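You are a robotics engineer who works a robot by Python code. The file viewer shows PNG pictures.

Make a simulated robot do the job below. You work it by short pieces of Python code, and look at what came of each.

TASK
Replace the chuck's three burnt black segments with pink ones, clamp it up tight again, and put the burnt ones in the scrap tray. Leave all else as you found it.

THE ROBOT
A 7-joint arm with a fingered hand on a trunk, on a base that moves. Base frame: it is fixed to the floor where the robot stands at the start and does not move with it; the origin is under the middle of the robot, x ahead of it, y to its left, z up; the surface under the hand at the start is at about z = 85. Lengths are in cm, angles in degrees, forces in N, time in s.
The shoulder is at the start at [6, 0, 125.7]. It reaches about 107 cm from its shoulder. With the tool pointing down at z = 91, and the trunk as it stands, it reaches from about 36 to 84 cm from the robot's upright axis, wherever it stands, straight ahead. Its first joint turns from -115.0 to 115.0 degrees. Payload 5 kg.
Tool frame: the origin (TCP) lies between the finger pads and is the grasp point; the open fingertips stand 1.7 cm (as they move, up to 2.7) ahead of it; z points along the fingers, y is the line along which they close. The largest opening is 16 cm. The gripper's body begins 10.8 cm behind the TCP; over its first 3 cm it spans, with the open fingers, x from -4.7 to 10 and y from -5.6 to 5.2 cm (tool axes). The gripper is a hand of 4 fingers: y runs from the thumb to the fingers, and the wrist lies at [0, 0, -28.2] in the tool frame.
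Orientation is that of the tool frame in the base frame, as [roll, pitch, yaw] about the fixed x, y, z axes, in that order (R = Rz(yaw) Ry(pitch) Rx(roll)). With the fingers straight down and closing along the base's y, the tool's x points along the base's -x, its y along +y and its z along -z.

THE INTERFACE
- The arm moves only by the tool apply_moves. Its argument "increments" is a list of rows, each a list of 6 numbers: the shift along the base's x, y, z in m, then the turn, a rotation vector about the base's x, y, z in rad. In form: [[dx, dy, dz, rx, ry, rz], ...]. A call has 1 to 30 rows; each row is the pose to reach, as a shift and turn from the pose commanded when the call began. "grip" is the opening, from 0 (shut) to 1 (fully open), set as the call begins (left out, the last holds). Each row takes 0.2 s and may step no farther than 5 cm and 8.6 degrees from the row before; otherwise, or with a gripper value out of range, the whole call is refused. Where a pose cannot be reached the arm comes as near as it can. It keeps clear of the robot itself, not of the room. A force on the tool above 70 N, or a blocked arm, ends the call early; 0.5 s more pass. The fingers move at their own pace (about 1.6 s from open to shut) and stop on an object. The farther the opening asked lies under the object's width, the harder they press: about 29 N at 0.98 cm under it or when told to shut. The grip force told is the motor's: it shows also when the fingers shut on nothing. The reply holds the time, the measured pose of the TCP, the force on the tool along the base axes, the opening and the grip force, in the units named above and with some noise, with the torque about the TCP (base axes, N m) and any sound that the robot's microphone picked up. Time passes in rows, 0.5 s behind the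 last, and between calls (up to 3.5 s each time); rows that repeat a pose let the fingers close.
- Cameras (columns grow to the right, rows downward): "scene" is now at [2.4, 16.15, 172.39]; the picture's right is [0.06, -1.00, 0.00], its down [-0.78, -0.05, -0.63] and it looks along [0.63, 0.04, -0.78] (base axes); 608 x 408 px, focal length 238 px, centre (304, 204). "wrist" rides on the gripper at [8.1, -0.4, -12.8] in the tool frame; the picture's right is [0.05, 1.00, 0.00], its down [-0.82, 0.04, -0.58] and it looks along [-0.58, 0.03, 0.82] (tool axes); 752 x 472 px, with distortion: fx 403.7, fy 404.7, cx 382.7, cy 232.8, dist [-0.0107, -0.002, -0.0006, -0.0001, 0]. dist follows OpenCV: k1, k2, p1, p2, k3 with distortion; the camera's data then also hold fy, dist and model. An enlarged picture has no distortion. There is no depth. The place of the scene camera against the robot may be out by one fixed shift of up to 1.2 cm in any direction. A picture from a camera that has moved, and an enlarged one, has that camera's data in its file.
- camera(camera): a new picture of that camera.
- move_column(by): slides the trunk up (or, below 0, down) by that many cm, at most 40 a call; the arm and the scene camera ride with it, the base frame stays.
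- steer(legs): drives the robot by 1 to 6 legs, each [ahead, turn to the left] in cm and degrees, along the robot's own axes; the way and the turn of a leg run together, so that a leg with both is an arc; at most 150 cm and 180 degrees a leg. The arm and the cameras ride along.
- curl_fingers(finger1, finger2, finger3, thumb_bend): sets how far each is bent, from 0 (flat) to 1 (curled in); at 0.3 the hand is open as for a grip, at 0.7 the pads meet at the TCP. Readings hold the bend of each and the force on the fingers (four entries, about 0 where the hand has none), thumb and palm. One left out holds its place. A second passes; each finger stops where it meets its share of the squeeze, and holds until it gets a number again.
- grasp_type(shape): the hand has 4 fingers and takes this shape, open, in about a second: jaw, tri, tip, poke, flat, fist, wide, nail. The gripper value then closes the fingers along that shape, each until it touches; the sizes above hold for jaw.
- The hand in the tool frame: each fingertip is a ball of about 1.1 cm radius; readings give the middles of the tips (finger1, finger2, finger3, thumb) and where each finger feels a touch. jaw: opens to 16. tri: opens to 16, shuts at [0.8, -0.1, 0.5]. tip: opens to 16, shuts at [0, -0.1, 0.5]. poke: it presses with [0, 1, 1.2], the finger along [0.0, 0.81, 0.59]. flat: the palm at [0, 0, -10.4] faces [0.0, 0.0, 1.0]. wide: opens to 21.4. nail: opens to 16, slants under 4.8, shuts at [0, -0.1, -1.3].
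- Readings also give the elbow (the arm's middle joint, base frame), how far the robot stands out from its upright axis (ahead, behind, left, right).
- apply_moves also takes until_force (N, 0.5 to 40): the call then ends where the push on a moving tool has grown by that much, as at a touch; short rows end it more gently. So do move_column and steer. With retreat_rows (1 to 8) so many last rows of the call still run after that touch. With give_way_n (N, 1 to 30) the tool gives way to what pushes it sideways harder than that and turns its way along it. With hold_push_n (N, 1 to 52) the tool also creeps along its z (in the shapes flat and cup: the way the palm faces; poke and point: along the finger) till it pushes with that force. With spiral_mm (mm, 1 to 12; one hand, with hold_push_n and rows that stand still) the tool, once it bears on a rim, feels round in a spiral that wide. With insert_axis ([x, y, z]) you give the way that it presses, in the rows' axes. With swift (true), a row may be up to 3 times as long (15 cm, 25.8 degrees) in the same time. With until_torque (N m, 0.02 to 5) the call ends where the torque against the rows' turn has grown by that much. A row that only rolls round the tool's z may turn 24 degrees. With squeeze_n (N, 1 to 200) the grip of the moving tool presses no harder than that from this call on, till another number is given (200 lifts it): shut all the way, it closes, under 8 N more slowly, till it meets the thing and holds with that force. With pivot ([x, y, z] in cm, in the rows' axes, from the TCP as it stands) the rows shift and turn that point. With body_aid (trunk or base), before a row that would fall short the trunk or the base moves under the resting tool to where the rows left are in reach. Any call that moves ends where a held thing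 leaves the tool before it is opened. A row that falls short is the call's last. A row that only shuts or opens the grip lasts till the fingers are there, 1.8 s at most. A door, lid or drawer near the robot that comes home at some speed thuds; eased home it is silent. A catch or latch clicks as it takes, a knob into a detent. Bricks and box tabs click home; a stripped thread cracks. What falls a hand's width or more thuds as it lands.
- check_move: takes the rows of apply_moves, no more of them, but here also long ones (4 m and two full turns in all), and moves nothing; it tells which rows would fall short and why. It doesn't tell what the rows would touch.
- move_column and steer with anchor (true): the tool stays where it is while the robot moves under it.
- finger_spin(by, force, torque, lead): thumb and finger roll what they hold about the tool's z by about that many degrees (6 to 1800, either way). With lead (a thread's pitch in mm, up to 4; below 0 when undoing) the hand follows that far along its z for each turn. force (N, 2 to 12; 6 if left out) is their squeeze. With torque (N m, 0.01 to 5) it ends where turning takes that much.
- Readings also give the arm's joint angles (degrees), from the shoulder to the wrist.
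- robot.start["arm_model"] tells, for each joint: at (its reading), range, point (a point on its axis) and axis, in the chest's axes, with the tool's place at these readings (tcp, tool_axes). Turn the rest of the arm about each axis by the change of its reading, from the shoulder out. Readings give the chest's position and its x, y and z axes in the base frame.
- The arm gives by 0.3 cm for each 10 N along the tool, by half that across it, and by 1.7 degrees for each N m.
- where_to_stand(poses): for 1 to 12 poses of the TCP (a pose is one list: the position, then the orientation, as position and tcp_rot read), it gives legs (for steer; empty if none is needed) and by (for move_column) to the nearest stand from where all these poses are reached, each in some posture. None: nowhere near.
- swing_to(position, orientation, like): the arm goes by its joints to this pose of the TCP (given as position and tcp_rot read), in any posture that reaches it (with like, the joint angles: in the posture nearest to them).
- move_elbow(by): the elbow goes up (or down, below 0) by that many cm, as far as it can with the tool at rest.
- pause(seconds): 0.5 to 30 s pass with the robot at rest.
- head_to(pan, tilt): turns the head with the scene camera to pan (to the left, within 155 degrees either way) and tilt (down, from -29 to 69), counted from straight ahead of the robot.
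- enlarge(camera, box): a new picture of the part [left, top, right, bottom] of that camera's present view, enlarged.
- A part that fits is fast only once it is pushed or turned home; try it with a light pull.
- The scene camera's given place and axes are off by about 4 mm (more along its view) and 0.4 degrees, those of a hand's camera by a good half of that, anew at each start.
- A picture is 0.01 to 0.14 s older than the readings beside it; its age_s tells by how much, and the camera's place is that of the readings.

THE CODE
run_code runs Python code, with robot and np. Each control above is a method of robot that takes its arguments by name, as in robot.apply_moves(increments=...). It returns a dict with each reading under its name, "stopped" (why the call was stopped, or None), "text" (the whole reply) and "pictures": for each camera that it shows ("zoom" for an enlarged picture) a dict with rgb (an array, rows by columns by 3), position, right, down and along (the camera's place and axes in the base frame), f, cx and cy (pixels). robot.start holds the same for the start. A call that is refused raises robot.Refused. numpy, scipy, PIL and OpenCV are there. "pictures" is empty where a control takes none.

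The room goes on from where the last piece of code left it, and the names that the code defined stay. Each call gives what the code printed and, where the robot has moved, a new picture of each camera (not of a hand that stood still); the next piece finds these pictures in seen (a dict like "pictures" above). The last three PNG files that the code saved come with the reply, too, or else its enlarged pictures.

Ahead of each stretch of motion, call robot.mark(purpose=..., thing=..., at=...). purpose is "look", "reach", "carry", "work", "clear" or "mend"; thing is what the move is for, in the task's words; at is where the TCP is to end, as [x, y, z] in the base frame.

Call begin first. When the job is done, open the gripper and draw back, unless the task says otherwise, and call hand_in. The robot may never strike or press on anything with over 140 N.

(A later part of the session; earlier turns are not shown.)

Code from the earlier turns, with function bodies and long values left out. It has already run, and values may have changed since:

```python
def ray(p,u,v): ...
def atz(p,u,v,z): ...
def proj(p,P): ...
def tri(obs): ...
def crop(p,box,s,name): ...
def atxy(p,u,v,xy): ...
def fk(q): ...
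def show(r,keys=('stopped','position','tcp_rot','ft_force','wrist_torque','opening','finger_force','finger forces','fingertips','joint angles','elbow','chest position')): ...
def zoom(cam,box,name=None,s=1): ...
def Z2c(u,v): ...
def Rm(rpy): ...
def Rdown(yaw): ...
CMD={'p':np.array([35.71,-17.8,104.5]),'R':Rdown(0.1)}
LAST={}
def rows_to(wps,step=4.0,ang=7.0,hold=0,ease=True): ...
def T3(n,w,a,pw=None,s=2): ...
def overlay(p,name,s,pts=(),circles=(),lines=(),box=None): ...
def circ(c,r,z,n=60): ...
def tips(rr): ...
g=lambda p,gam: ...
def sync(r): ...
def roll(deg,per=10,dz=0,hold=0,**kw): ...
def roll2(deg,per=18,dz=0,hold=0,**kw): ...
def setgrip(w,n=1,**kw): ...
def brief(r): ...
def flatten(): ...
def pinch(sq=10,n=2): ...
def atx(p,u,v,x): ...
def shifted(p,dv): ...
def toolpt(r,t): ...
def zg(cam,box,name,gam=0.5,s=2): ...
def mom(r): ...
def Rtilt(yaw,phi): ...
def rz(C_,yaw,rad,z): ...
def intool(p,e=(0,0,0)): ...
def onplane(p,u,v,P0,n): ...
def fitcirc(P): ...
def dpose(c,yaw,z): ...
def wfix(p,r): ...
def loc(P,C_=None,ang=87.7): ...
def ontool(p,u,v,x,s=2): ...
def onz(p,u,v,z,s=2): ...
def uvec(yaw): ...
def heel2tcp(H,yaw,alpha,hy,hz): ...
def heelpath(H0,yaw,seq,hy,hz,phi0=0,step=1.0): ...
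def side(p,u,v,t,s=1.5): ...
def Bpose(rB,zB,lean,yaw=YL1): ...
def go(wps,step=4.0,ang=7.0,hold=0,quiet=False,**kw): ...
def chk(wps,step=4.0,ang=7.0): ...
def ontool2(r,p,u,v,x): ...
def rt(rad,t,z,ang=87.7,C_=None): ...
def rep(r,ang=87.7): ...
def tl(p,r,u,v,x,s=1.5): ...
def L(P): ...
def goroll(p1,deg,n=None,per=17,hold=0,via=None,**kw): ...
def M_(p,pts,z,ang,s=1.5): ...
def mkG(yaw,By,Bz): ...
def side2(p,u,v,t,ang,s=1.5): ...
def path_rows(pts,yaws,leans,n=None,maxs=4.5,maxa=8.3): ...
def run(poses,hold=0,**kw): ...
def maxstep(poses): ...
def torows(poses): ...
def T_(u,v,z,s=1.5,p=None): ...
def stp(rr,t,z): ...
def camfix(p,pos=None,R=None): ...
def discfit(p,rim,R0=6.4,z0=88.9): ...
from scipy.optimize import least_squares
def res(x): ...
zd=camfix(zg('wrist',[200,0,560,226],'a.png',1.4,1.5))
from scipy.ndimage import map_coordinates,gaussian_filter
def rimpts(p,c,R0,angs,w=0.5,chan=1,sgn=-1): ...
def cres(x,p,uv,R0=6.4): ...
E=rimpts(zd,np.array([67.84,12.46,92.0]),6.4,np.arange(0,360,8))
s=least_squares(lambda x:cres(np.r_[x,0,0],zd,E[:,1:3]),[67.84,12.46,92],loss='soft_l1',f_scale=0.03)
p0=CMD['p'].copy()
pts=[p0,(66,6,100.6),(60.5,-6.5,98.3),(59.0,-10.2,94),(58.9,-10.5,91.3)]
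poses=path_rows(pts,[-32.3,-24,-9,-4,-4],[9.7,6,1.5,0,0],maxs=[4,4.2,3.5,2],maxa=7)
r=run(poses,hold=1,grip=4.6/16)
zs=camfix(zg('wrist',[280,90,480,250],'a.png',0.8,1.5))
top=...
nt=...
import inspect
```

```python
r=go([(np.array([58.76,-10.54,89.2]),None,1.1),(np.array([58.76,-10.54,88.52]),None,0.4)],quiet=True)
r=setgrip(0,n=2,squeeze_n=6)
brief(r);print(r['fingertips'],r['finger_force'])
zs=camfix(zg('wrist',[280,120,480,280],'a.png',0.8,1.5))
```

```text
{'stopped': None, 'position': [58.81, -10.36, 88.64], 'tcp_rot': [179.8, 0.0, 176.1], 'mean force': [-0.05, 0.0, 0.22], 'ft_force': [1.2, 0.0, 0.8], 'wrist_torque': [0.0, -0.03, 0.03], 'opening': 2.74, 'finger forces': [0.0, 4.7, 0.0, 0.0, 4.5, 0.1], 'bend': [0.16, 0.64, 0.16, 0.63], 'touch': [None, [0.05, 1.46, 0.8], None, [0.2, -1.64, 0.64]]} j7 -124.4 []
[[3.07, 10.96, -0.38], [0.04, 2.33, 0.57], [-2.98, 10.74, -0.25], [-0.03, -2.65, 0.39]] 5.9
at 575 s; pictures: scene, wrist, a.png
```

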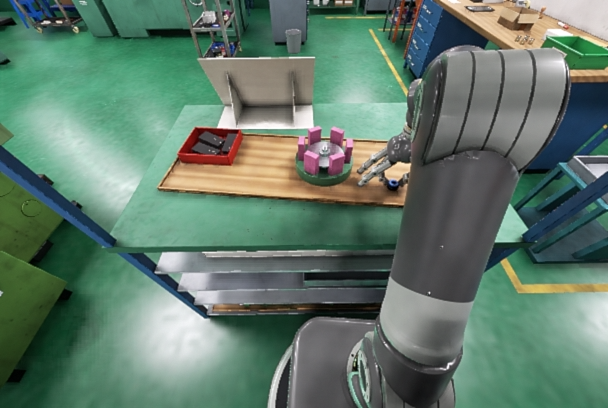

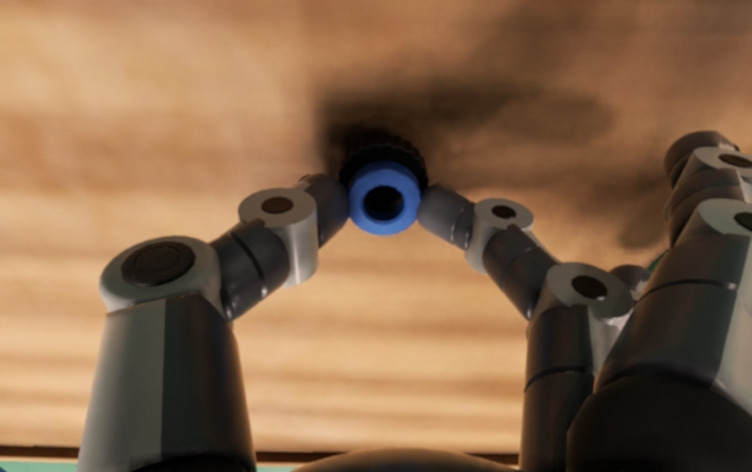

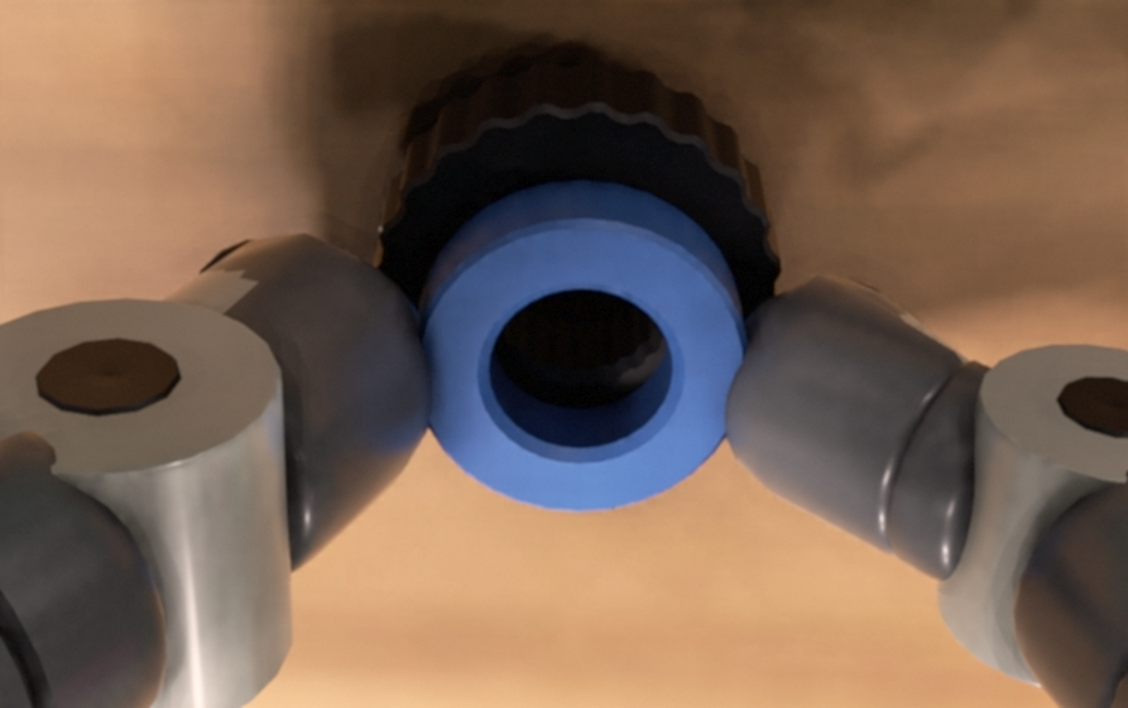

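```python
robot.mark(purpose='carry',thing='blue sleeve',at=[67.85,12.5,94.7])
r=flatten();brief(r);print(r['fingertips'])
p0=CMD['p'].copy()
pts=[p0,(58.78,-10.5,90.5),(59.2,-9.3,96.5),(62.5,-0.5,100.0),(67.2,10.9,99.9),(67.85,12.5,97.6)]
poses=path_rows(pts,[-4]*6,[0]*6,maxs=[1.2,3.2,4,4,1.5],maxa=7)
print(len(poses))
r=run(poses,hold=1)
brief(r);print(r['fingertips'])
zs=camfix(zg('wrist',[280,90,480,250],'a.png',1.0,1.5))
```

```text
{'stopped': None, 'position': [58.81, -10.36, 88.64], 'tcp_rot': [179.8, -0.1, 176.1], 'mean force': [0.26, -0.11, 1.3], 'ft_force': [0.8, -0.4, 1.4], 'wrist_torque': [0.05, 0.02, -0.01], 'opening': 12.92, 'finger forces': [0.0, 4.8, 0.0, 0.0, 4.7, 0.0], 'bend': [0.11, 0.64, 0.11, 0.63], 'touch': [None, [0.09, 1.49, 0.81], None, [0.15, -1.54, 0.75]]} j7 -124.4 []
[[2.99, 11.47, -0.76], [0.04, 2.33, 0.57], [-2.95, 11.46, -0.69], [-0.03, -2.65, 0.39]]
12
{'stopped': None, 'position': [67.8, 12.59, 97.55], 'tcp_rot': [179.9, -0.1, 176.1], 'ft_force': [0.2, -0.8, -0.3], 'wrist_torque': [0.02, 0.01, -0.03], 'opening': 12.93, 'finger forces': [0.1, 4.2, 0.0, 0.0, 4.2, 0.0], 'bend': [0.11, 0.64, 0.11, 0.63], 'touch': [None, [0.14, 1.34, 0.55], None, [0.19, -1.52, 0.42]]} j7 -108.7 []
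[[2.99, 11.47, -0.76], [0.04, 2.33, 0.57], [-2.92, 11.52, -0.79], [-0.03, -2.65, 0.39]]
at 579 s; pictures: scene, wrist, a.png
```

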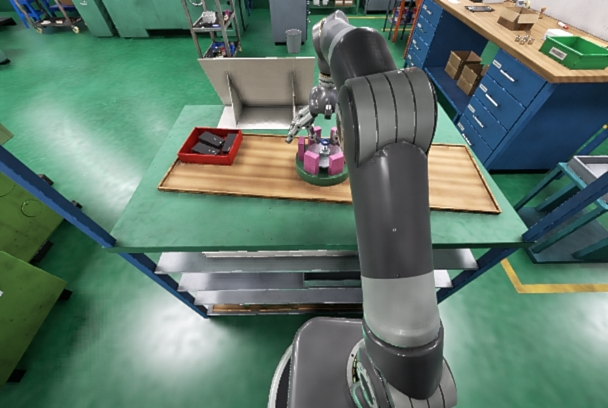

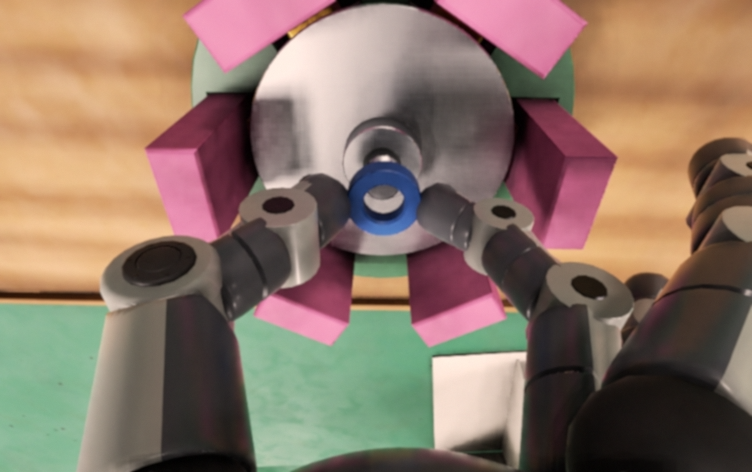

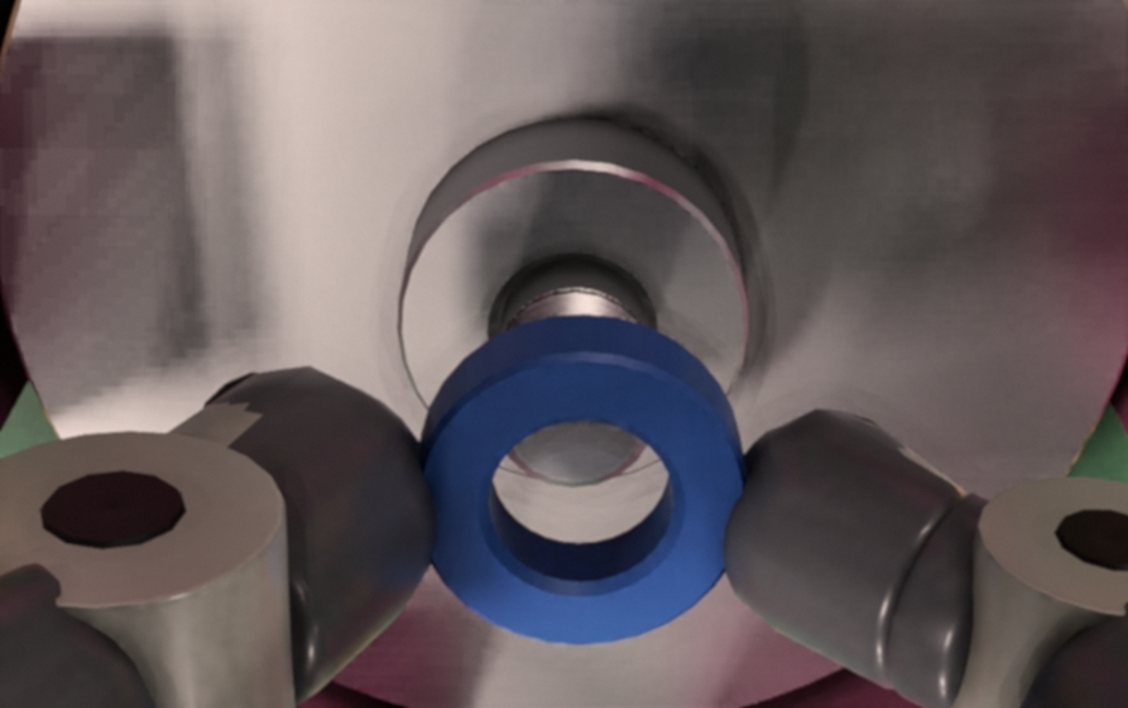

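```python
top=np.array([[424,480],[450,415],[505,370],[585,350],[660,368],[720,418],[744,485],[725,575],[665,625],[580,644],[495,622],[435,565]],float)/1.5
for z in (96.9,97.0,97.1,97.2): print('sleeve',z,fitcirc(np.array([atz(zs,u,v,z)[:2] for u,v in top])))
hub=np.array([[400,320],[415,255],[475,190],[570,161],[670,186],[730,250],[749,320],[735,385],[420,400]],float)/1.5
for z in (93.15,93.25,93.35): print('hub',z,fitcirc(np.array([atz(zs,u,v,z)[:2] for u,v in hub])))
st=np.array([[505,452],[525,472],[550,483],[578,486],[605,481],[630,467],[647,446]],float)/1.5
for z in (95.2,95.3): print('stud',z,fitcirc(np.array([atz(zs,u,v,z)[:2] for u,v in st])), atz(zs,578/1.5,486/1.5,z)-[0.7,0,0])
pw=camfix(seen['wrist']) if False else camfix(robot.camera(camera='wrist')['pictures']['wrist'])
E=rimpts(pw,np.array([67.8,12.45,91.9]),6.4,np.arange(100,262,8),w=0.35)
s=least_squares(lambda x:cres(np.r_[x,0,0],pw,E[:,1:3]),[67.84,12.46,92],loss='soft_l1',f_scale=0.03);print(s.x,np.round(s.fun,2))
```

```text
sleeve 96.9 [67.91 12.63  1.47]
sleeve 97.0 [67.85 12.63  1.46]
sleeve 97.1 [67.79 12.63  1.45]
sleeve 97.2 [67.73 12.63  1.44]
hub 93.15 [68.02 12.55  1.85]
hub 93.25 [67.97 12.55  1.84]
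hub 93.35 [67.92 12.55  1.83]
stud 95.2 [67.93 12.54  0.78] [68.01 12.57 95.2 ]
stud 95.3 [67.88 12.55  0.78] [67.95 12.57 95.3 ]
[67.98 12.55 91.89] [-0.02  0.01  0.01  0.01 -0.01  0.01  0.   -0.01 -0.   -0.02  0.01 -0.01
  0.01  0.05  0.   -0.03]
at 579 s; pictures: none, as the robot has not moved
```

```python
r=go([(np.array([67.97,12.43,97.0]),None,0.35),(np.array([67.97,12.43,94.4]),None,0.35)],hold=1,quiet=True,until_force=2.0)
brief(r);print(r['fingertips'])
zs=camfix(zg('wrist',[280,120,480,280],'a.png',1.0,1.5))
```

```text
{'stopped': "stopped in row 11: the force on the tool changed by as much as was asked; the commanded pose now lies on the row's line, as far along as the tool got", 'position': [68.03, 12.58, 94.58], 'tcp_rot': [179.8, -0.1, 176.1], 'ft_force': [-0.8, -0.1, 0.7], 'wrist_torque': [0.02, -0.01, -0.01], 'opening': 12.94, 'finger forces': [0.0, 5.8, 0.0, 0.0, 4.8, 0.0], 'bend': [0.11, 0.64, 0.11, 0.63], 'touch': [None, [0.08, 1.45, 0.69], None, [0.24, -1.64, 0.39]]} j7 -106.8 []
[[2.99, 11.47, -0.76], [0.01, 2.18, 0.6], [-2.92, 11.52, -0.79], [-0.03, -2.65, 0.39]]
at 581 s; pictures: scene, wrist, a.png
```

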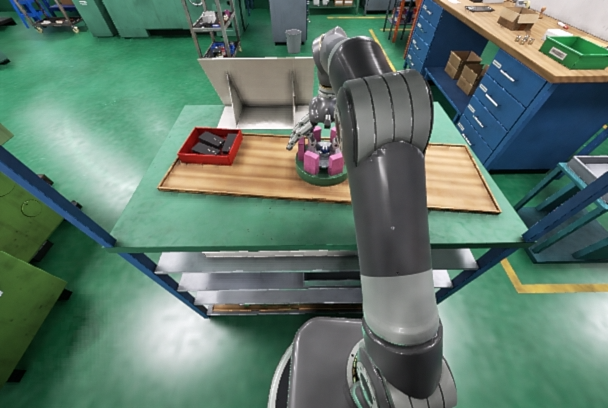

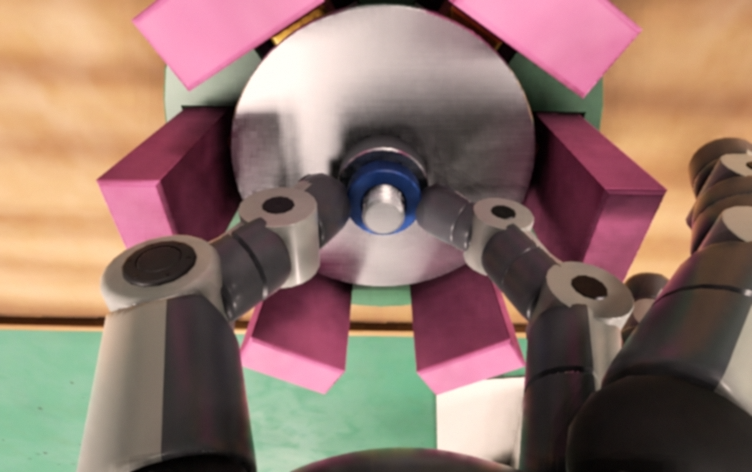

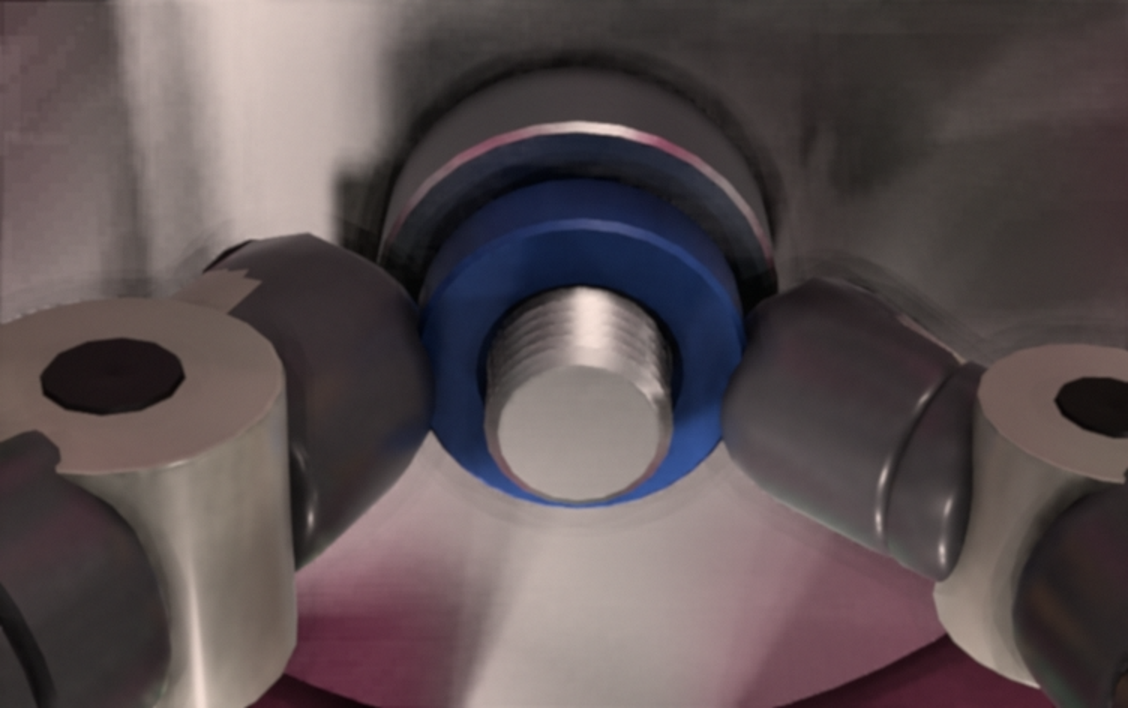

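```python
print(robot.start['arm_model'])
robot.mark(purpose='clear',thing='blue sleeve',at=[67.9,12.5,99.0])
r=setgrip(5.2,n=2);brief(r);print(r['fingertips'])
zs=camfix(zg('wrist',[280,120,480,280],'a.png',1.0,1.5))
if max(r['finger forces'])<1.0 and r['opening']>4.5:
    robot.mark(purpose='reach',thing='nut',at=[58.55,-10.4,87.7])
    p0=CMD['p'].copy()
    pts=[p0,(67.9,12.4,97.8),(66.8,9.8,100.0),(62,-1.5,99.8),(59.0,-9.3,96.0),(58.55,-10.4,90.3)]
    poses=path_rows(pts,[-4,-4,0,10,20,22],[0]*6,maxs=[2.2,3,4.2,4.2,2.8],maxa=7)
    print(len(poses))
    r=run(poses,hold=1)
    brief(r);print(r['fingertips'])
    zs=camfix(zg('wrist',[280,90,480,250],'b.png',0.6,1.5))
```

```text
{'at': [20.64, 8.8, -10.94, 138.12, -6.92, 38.62, -133.92], 'range': [[-112.0, 112.0], [-18.0, 155.0], [-147.0, 147.0], [2.0, 147.0], [-164.0, 164.0], [-164.0, 164.0], [-172.0, 172.0]], 'point': [[6.0, 0.0, -9.99], [6.0, 0.0, 0.01], [7.66, -0.63, 11.48], [14.86, -4.14, 37.65], [23.44, -9.67, 29.29], [35.6, -17.87, 6.95], [35.59, -17.87, -0.05]], 'axis': [[0.0, 0.0, -1.0], [0.3525, 0.9358, 0.0], [0.1431, -0.0539, 0.9882], [0.5216, 0.8527, -0.029], [0.4549, -0.3067, -0.8361], [0.6006, 0.6237, -0.5003], [-0.0001, 0.0, -1.0]], 'slides': [False, False, False, False, False, False, False], 'tcp': [35.59, -17.87, -21.23], 'tool_axes': [[-1.0, 0.0, 0.0001], [0.0, 1.0, 0.0], [-0.0001, 0.0, -1.0]]}
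{'stopped': None, 'position': [68.04, 12.58, 94.54], 'tcp_rot': [179.9, -0.1, 176.1], 'mean force': [-0.3, 0.17, 0.53], 'ft_force': [-0.2, 0.1, -1.3], 'wrist_torque': [-0.06, -0.03, 0.0], 'opening': 5.22, 'finger forces': [0.0, 0.0, 0.0, 0.0, 0.0, 0.1], 'bend': [0.0, 0.57, 0.02, 0.57]} j7 -106.8 []
[[2.97, 12.5, -1.45], [-0.03, 3.58, 0.64], [-2.99, 12.48, -1.48], [-0.08, -3.92, 0.47]]
10
{'stopped': None, 'position': [58.29, -10.43, 90.09], 'tcp_rot': [179.5, -0.3, -157.9], 'ft_force': [0.4, 0.0, 0.9], 'wrist_torque': [-0.02, -0.02, -0.01], 'opening': 5.24, 'finger forces': [0.0, 0.0, 0.0, 0.1, 0.1, 0.0], 'bend': [0.01, 0.57, 0.01, 0.57]} j7 -149.1 []
[[2.97, 12.5, -1.45], [-0.03, 3.58, 0.64], [-3.0, 12.53, -1.5], [-0.08, -3.92, 0.47]]
at 585 s; pictures: scene, wrist, a.png, b.png
```

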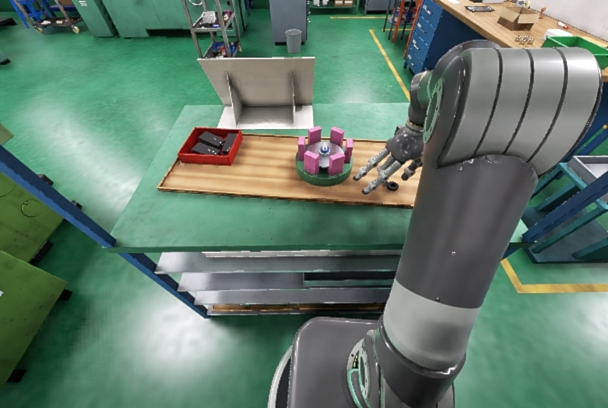

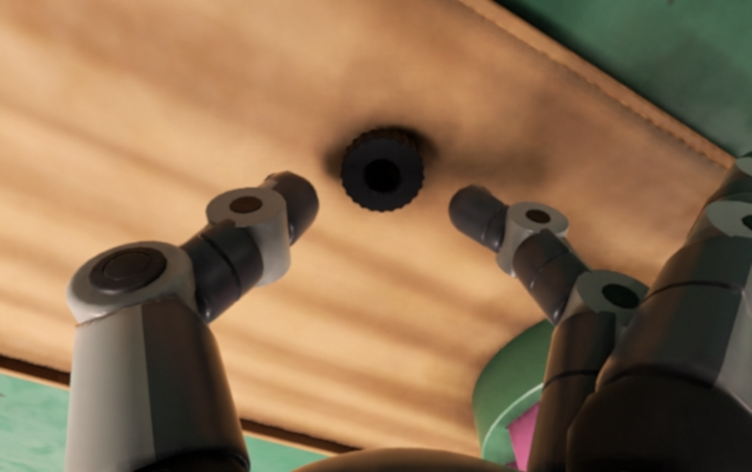

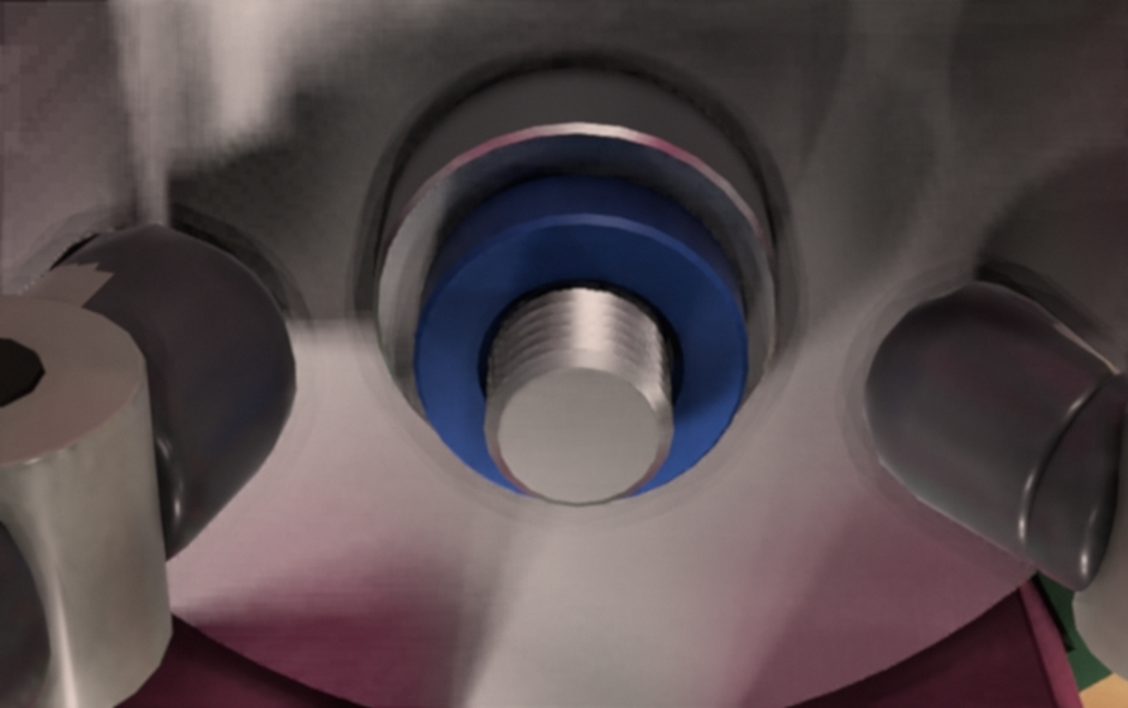

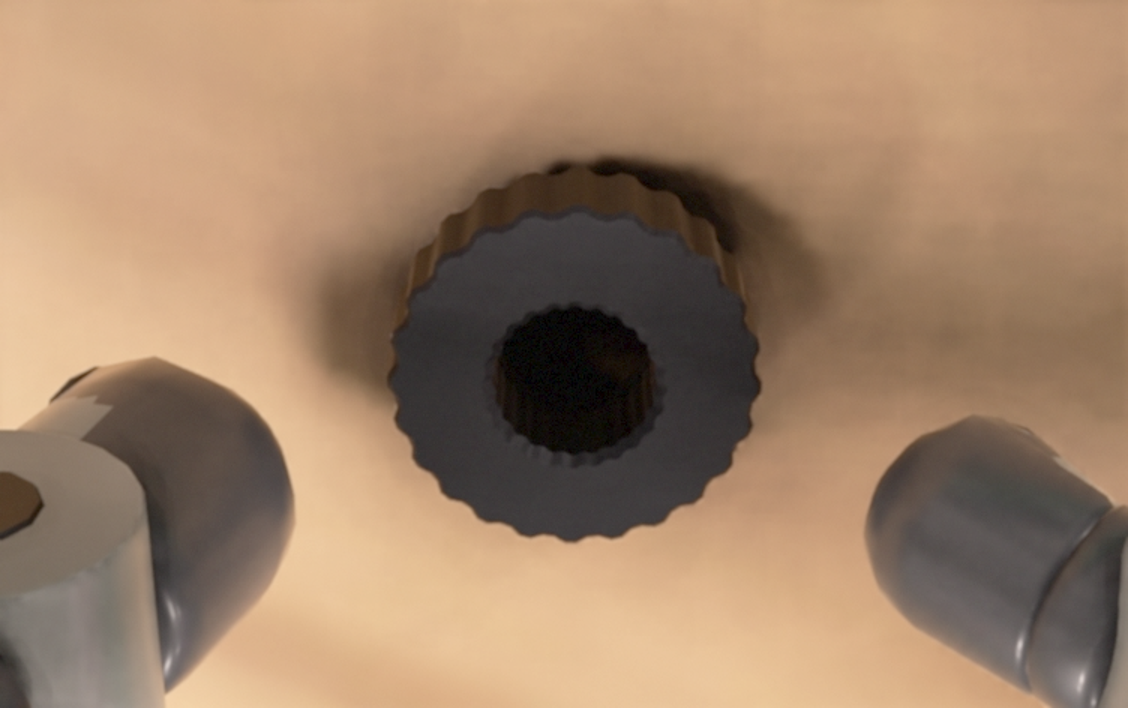

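```python
nt=np.array([[388,378],[410,295],[475,232],[578,207],[680,232],[745,300],[762,388],[732,468],[660,525],[572,543],[485,520],[415,462]],float)/1.5
for z in (87.05,87.15,87.25,87.35): 
    c=fitcirc(np.array([atz(zs,u,v,z)[:2] for u,v in nt]));print('nut',z,c,'tool',CMD['R'].inv().apply(np.r_[c[:2],z]-CMD['p']))
print(CMD['p'])
```

```text
nut 87.05 [ 58.57 -10.21   1.87] tool [-0.09  0.17  3.25]
nut 87.15 [ 58.52 -10.23   1.86] tool [-0.04  0.17  3.15]
nut 87.25 [ 58.48 -10.25   1.85] tool [0.01 0.16 3.05]
nut 87.35 [ 58.43 -10.28   1.84] tool [0.06 0.16 2.95]
[ 58.55 -10.4   90.3 ]
at 585 s; pictures: none, as the robot has not moved
```

```python
r=go([(np.array([58.55,-10.26,88.3]),None,1.0)],quiet=True)
r=go([(np.array([58.55,-10.26,87.45]),None,0.25)],quiet=True,until_force=1.5)
brief(r)
r=setgrip(0,n=2,squeeze_n=8)
brief(r);print(r['fingertips'],r['finger_force'])
zs=camfix(zg('wrist',[280,120,480,280],'a.png',0.6,1.5))
```

```text
{'stopped': "stopped in row 4: the force on the tool changed by as much as was asked; the commanded pose now lies on the row's line, as far along as the tool got", 'position': [58.45, -10.37, 87.71], 'tcp_rot': [179.6, -0.3, -157.9], 'ft_force': [0.3, -0.6, 0.1], 'wrist_torque': [0.0, -0.02, 0.0], 'opening': 5.24, 'finger forces': [0.0, 0.0, 0.0, 0.0, 0.4, 0.1], 'bend': [0.01, 0.57, 0.01, 0.57], 'touch': [None, None, None, [-0.73, -4.3, 1.9]]} j7 -148.1 []
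{'stopped': None, 'position': [58.45, -10.38, 87.69], 'tcp_rot': [179.6, -0.3, -157.9], 'mean force': [-0.09, -0.38, 0.78], 'ft_force': [-0.3, 0.0, -0.8], 'wrist_torque': [-0.03, -0.02, 0.02], 'opening': 3.5, 'finger forces': [0.2, 6.1, 0.0, 0.0, 7.0, 0.0], 'bend': [0.08, 0.62, 0.08, 0.62], 'touch': [None, [0.03, 1.94, 0.58], None, [0.02, -2.06, 0.56]]} j7 -148.1 []
[[3.0, 11.73, -0.86], [-0.07, 2.71, 0.55], [-2.99, 11.73, -0.81], [-0.05, -2.92, 0.34]] 7.4
at 589 s; pictures: scene, wrist, a.png
```

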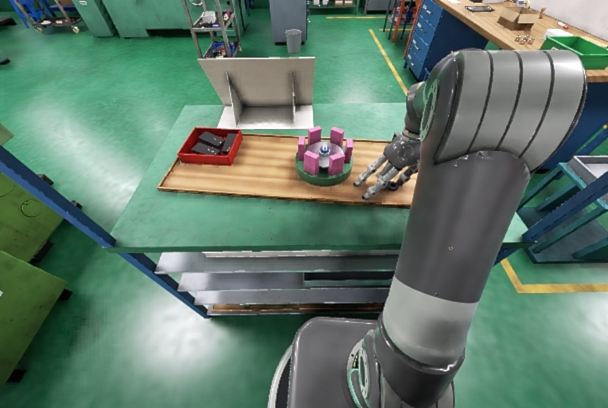

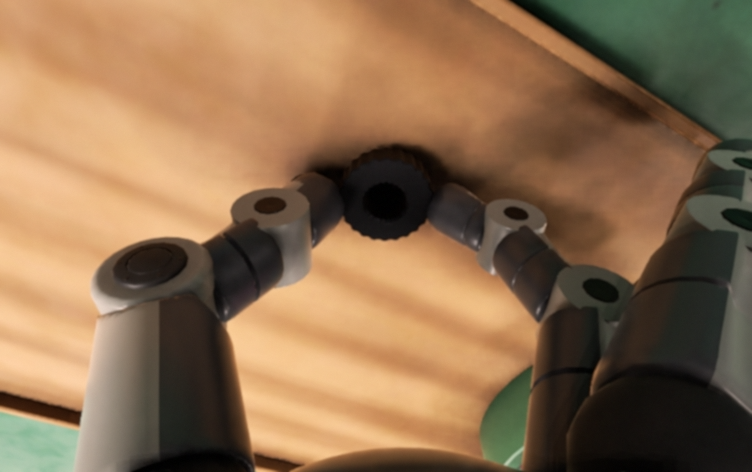

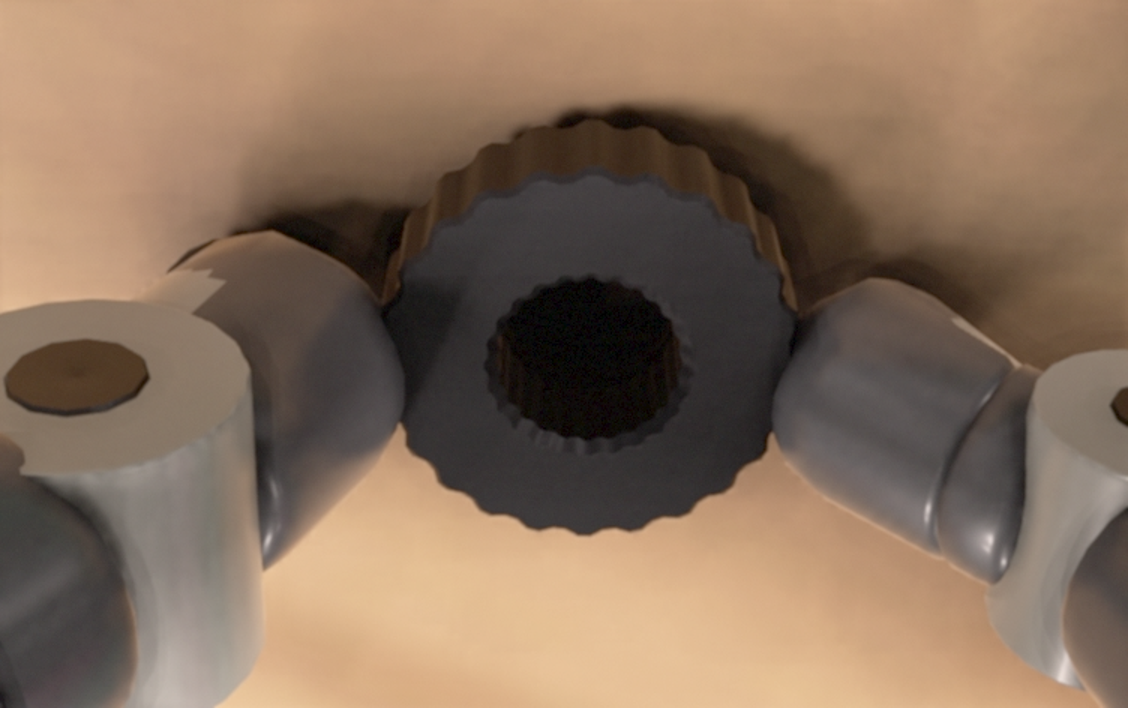

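```python
robot.mark(purpose='carry',thing='nut',at=[67.95,12.5,97.1])
r=flatten();print(r['fingertips'],r['finger forces'])
CMD['R']=Rdown(22)
p0=CMD['p'].copy()
pts=[p0,(58.55,-10.3,89.8),(59.2,-9.0,96.3),(62.5,-0.5,100.0),(67.3,10.9,100.0),(67.95,12.48,98.0)]
poses=path_rows(pts,[22,22,26,36,46,48],[0]*6,maxs=[1.2,3.2,4,4,1.4],maxa=7)
print(len(poses))
r=run(poses,hold=2)
brief(r);print(r['fingertips'])
zs=camfix(zg('wrist',[280,90,480,250],'a.png',0.7,1.5))
```

```text
[[3.0, 11.82, -0.87], [-0.07, 2.71, 0.55], [-2.98, 11.03, -0.32], [-0.05, -2.92, 0.34]] [0.0, 6.5, 0.0, 0.1, 7.2, 0.0]
12
{'stopped': None, 'position': [67.95, 12.63, 98.01], 'tcp_rot': [179.7, -0.4, -132.1], 'mean force': [0.35, -0.05, -0.98], 'ft_force': [-0.3, 0.1, -1.4], 'wrist_torque': [0.01, 0.03, 0.02], 'opening': 13.41, 'finger forces': [0.0, 6.4, 0.1, 0.1, 6.3, 0.0], 'bend': [0.07, 0.62, 0.13, 0.62], 'touch': [None, [0.16, 1.93, 0.67], None, [0.15, -1.83, 0.36]]} j7 -157.8 []
[[3.07, 11.73, -0.8], [-0.07, 2.71, 0.55], [-2.98, 11.03, -0.32], [-0.05, -2.92, 0.34]]
at 593 s; pictures: scene, wrist, a.png
```

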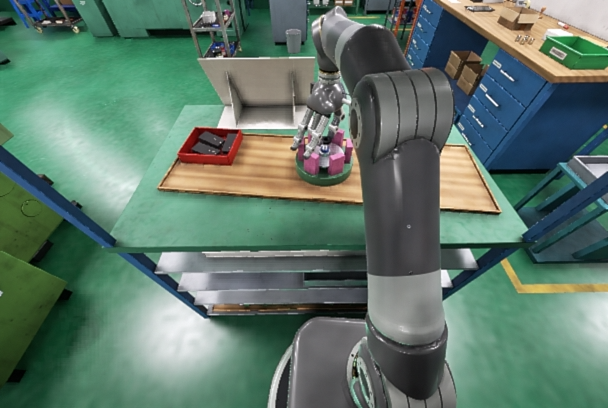

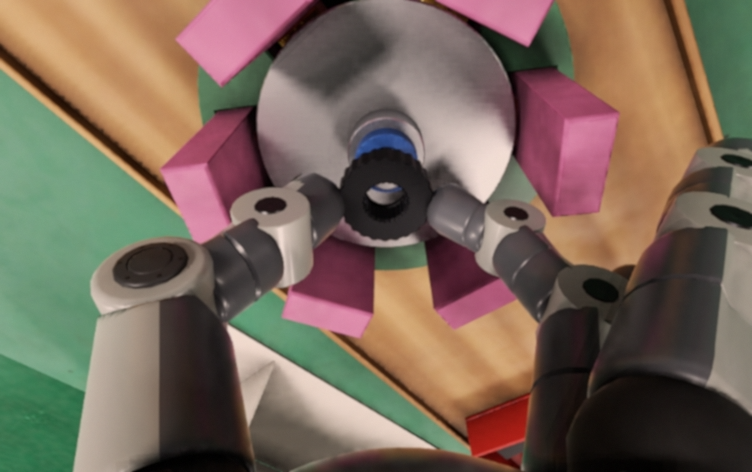

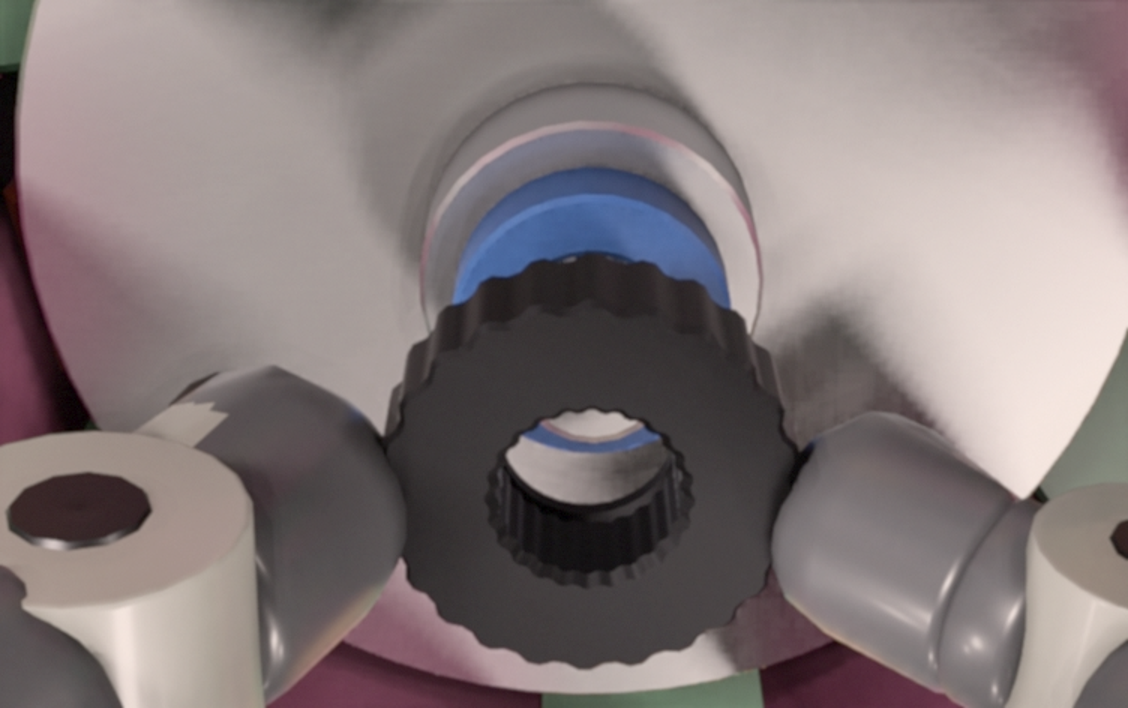

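```python
nt=np.array([[386,450],[412,392],[483,325],[588,302],[690,320],[760,378],[797,452],[768,585],[690,640],[587,668],[480,645],[410,582]],float)/1.5
for z in (97.35,97.45,97.55): 
    c=fitcirc(np.array([atz(zs,u,v,z)[:2] for u,v in nt]));print('nut',z,c,'tool',CMD['R'].inv().apply(np.r_[c[:2],z]-CMD['p']))
hub=np.array([[421,290],[432,225],[490,155],[588,122],[690,148],[750,215],[763,280],[755,325],[428,328]],float)/1.5
for z in (93.15,93.25,93.35): print('hub',z,fitcirc(np.array([atz(zs,u,v,z)[:2] for u,v in hub])))
sl=np.array([[455,300],[475,245],[525,207],[590,194],[660,207],[712,250],[730,305],[590,452],[545,443],[640,443]],float)/1.5
for z in (94.05,94.15,94.25): print('sleeve',z,fitcirc(np.array([atz(zs,u,v,z)[:2] for u,v in sl])))
pw=camfix(robot.camera(camera='wrist')['pictures']['wrist'])
E=rimpts(pw,np.array([67.95,12.55,91.9]),6.4,np.arange(130,330,8),w=0.35)
s=least_squares(lambda x:cres(np.r_[x,0,0],pw,E[:,1:3]),[67.84,12.46,92],loss='soft_l1',f_scale=0.03);print(s.x,np.round(s.fun,2))
X=atz(zs,591/1.5,442/1.5,95.27);print('stud',X+0.72*CMD['R'].apply([1,0,0]))
```

```text
nut 97.35 [67.68 12.48  1.84] tool [0.18 0.2  0.65]
nut 97.45 [67.64 12.43  1.82] tool [0.24 0.2  0.55]
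nut 97.55 [67.6  12.39  1.81] tool [0.3  0.19 0.45]
hub 93.15 [67.57 12.47  1.81]
hub 93.25 [67.54 12.43  1.8 ]
hub 93.35 [67.52 12.4   1.79]
sleeve 94.05 [67.59 12.47  1.44]
sleeve 94.15 [67.56 12.43  1.43]
sleeve 94.25 [67.54 12.4   1.42]
[67.61 12.51 91.6 ] [-0.   -0.02 -0.02 -0.01  0.01  0.04  0.03  0.02  0.01 -0.03 -0.06  0.
 -0.05  0.01 -0.01  0.    0.01  0.01 -0.    0.   -0.  ]
stud [67.54 12.43 95.27]
at 593 s; pictures: none, as the robot has not moved
```

```python
r=go([(np.array([67.88,12.51,97.6]),None,0.25),(np.array([67.88,12.51,96.3]),None,0.15)],hold=1,quiet=True,until_force=2.5)
brief(r);print(r['fingertips'])
r=robot.pause(seconds=0.5);brief(r)
zs=camfix(zg('wrist',[280,120,480,280],'a.png',0.7,1.5))
```

```text
{'stopped': "stopped in row 9: the force on the tool changed by as much as was asked; the commanded pose now lies on the row's line, as far along as the tool got", 'position': [67.9, 12.6, 96.85], 'tcp_rot': [179.8, -0.4, -132.1], 'ft_force': [-1.4, 1.1, 0.2], 'wrist_torque': [0.0, -0.05, 0.0], 'opening': 13.35, 'finger forces': [0.1, 7.6, 0.1, 0.1, 5.9, 0.0], 'bend': [0.07, 0.61, 0.13, 0.62], 'touch': [None, [0.1, 1.99, 0.61], None, [0.09, -1.78, 0.48]]} j7 -156.8 []
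[[3.07, 11.73, -0.8], [-0.04, 2.81, 0.58], [-2.98, 11.03, -0.32], [0.03, -2.79, 0.25]]
{'stopped': None, 'position': [67.9, 12.59, 96.85], 'tcp_rot': [179.8, -0.4, -132.1], 'mean force': [-0.68, 2.14, 0.38], 'ft_force': [-0.1, 3.1, 0.7], 'wrist_torque': [-0.02, -0.04, -0.01], 'opening': 13.35, 'finger forces': [0.0, 7.7, 0.0, 0.0, 5.8, 0.0], 'bend': [0.07, 0.61, 0.13, 0.62], 'touch': [None, [0.06, 1.98, 0.6], None, [0.17, -1.71, 0.5]]} j7 -156.8 []
at 596 s; pictures: scene, wrist, a.png
```

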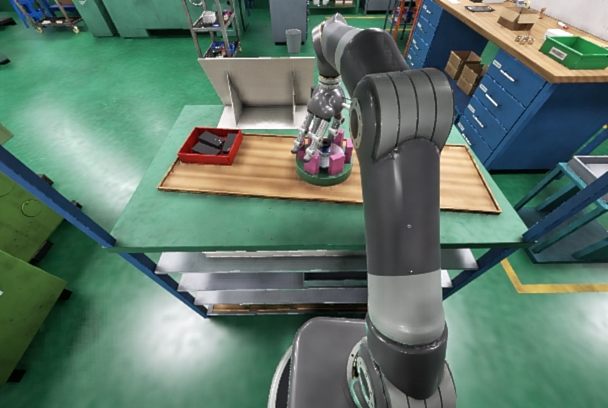

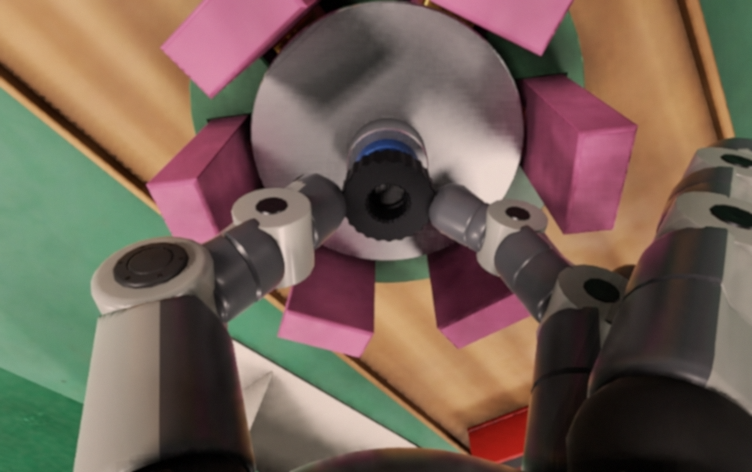

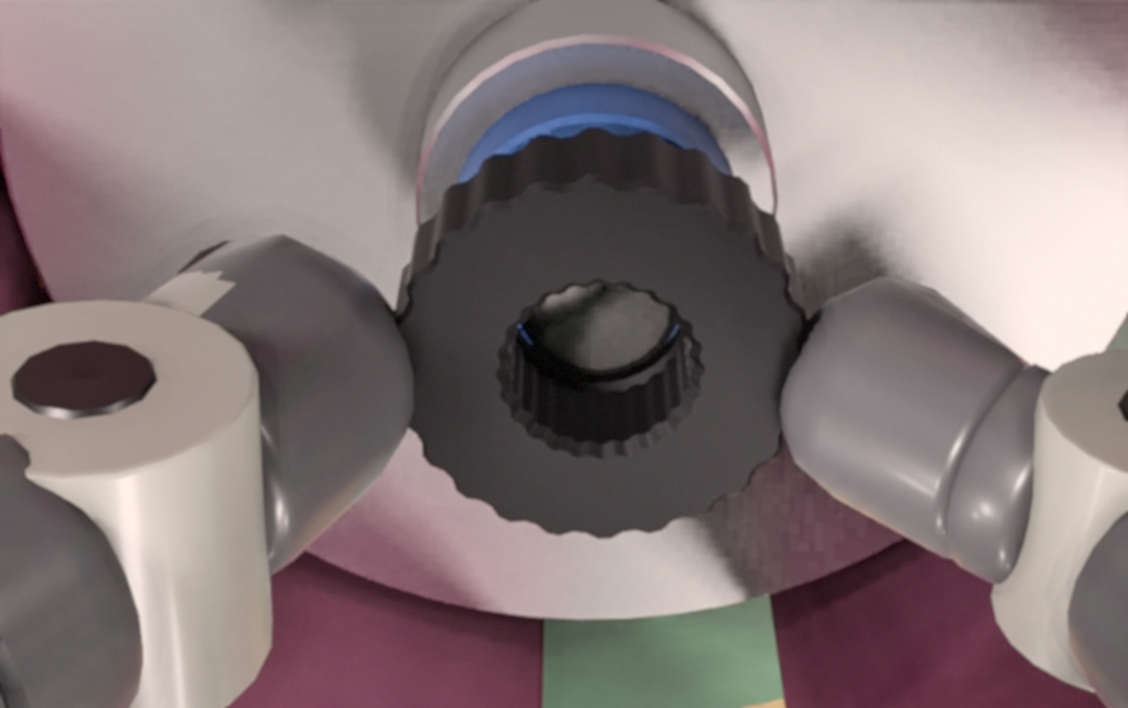

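```python
robot.mark(purpose='work',thing='nut',at=[67.85,12.55,95.65])
n=15
rows=[[0,0,0,0,0,float(np.radians(-120)*k/n)] for k in range(1,n+1)]
r=robot.apply_moves(increments=rows,pivot=[-0.2,0.05,0],hold_push_n=3,until_torque=0.25);LAST['r']=r;sync(r)
print(r['text'])
zs=camfix(zg('wrist',[280,120,480,280],'a.png',0.7,1.5))
```

```text
clock: 599.4
position: [67.61, 12.31, 96.65]
tcp_rot: [179.8, 0.2, 108.0]
ft_force: [0.6, -2.1, 1.9]
wrist_torque: [-0.02, 0.0, 0.06]
opening: 13.35
finger_force: 7.3
shape: fingers
bend: [0.07, 0.61, 0.13, 0.62]
finger forces: [0.1, 7.4, 0.0, 0.0, 7.4, 0.0]
fingertips: [[3.07, 11.73, -0.8], [-0.04, 2.81, 0.58], [-2.98, 11.03, -0.32], [0.03, -2.79, 0.25]]
touch: [-, [0.07, 2.01, 0.56], -, [0.09, -1.85, 0.52]]
joint angles: [-27.8, 33.3, -26.6, 70.6, -14.0, 94.6, -44.0]
elbow: [28.08, 9.67, 128.47]
joints allow a turn about the tool's z of: [290.0, -140.0]
trunk travel left (down, up): [-58.9, 40.1]
robot x, y, heading: [0.41, 0.02, 0.0]
stands out: [80.7, 30.2, 34.5, 34.5]
chest position: [0.01, -0.14, 98.11]
chest axes: [[1.0, -0.0001, 0.0], [0.0001, 1.0, 0.0001], [0.0, -0.0001, 1.0]]
head pan, tilt: [3.4, 51.2]
at 599 s; pictures: scene, wrist, a.png
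```

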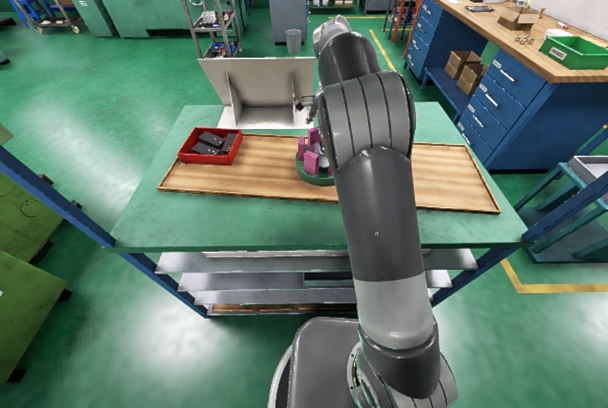

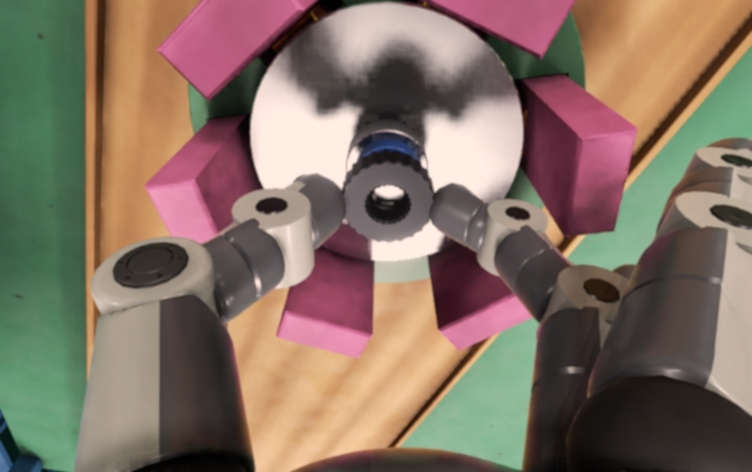

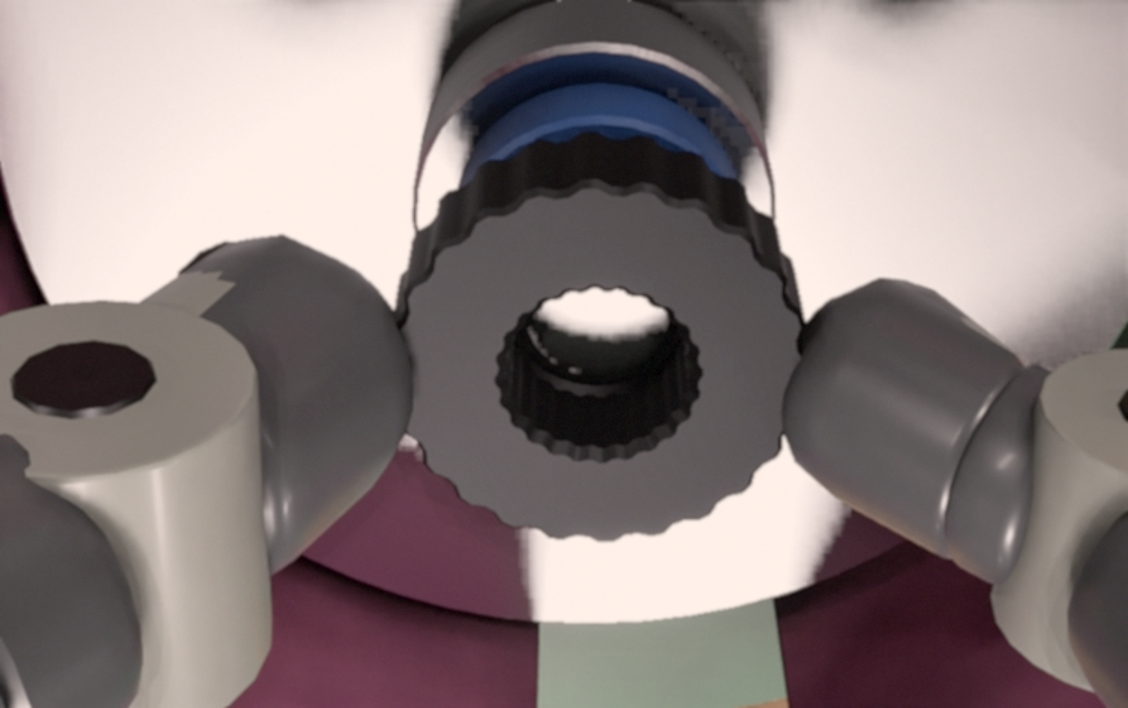

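```python
n=24
rows=[[0,0,0,0,0,float(np.radians(-200)*k/n)] for k in range(1,n+1)]
r=robot.apply_moves(increments=rows,pivot=[0.12,0.11,0],hold_push_n=2.5,until_torque=0.25);LAST['r']=r;sync(r)
brief(r);print(r['fingertips'])
zs=camfix(zg('wrist',[280,120,480,280],'a.png',0.7,1.5))
```

```text
{'stopped': None, 'position': [67.74, 12.71, 96.61], 'tcp_rot': [179.9, -0.2, -92.1], 'ft_force': [-0.1, 0.9, 3.1], 'wrist_torque': [-0.01, -0.03, 0.02], 'opening': 13.39, 'finger forces': [0.0, 7.7, 0.0, 0.0, 6.9, 0.0], 'bend': [0.07, 0.61, 0.13, 0.62], 'touch': [None, [0.07, 1.99, 0.54], None, [0.0, -1.83, 0.46]]} j7 130.6 []
[[3.07, 11.73, -0.8], [-0.04, 2.81, 0.58], [-2.98, 11.03, -0.32], [0.03, -2.79, 0.25]]
at 605 s; pictures: scene, wrist, a.png
```

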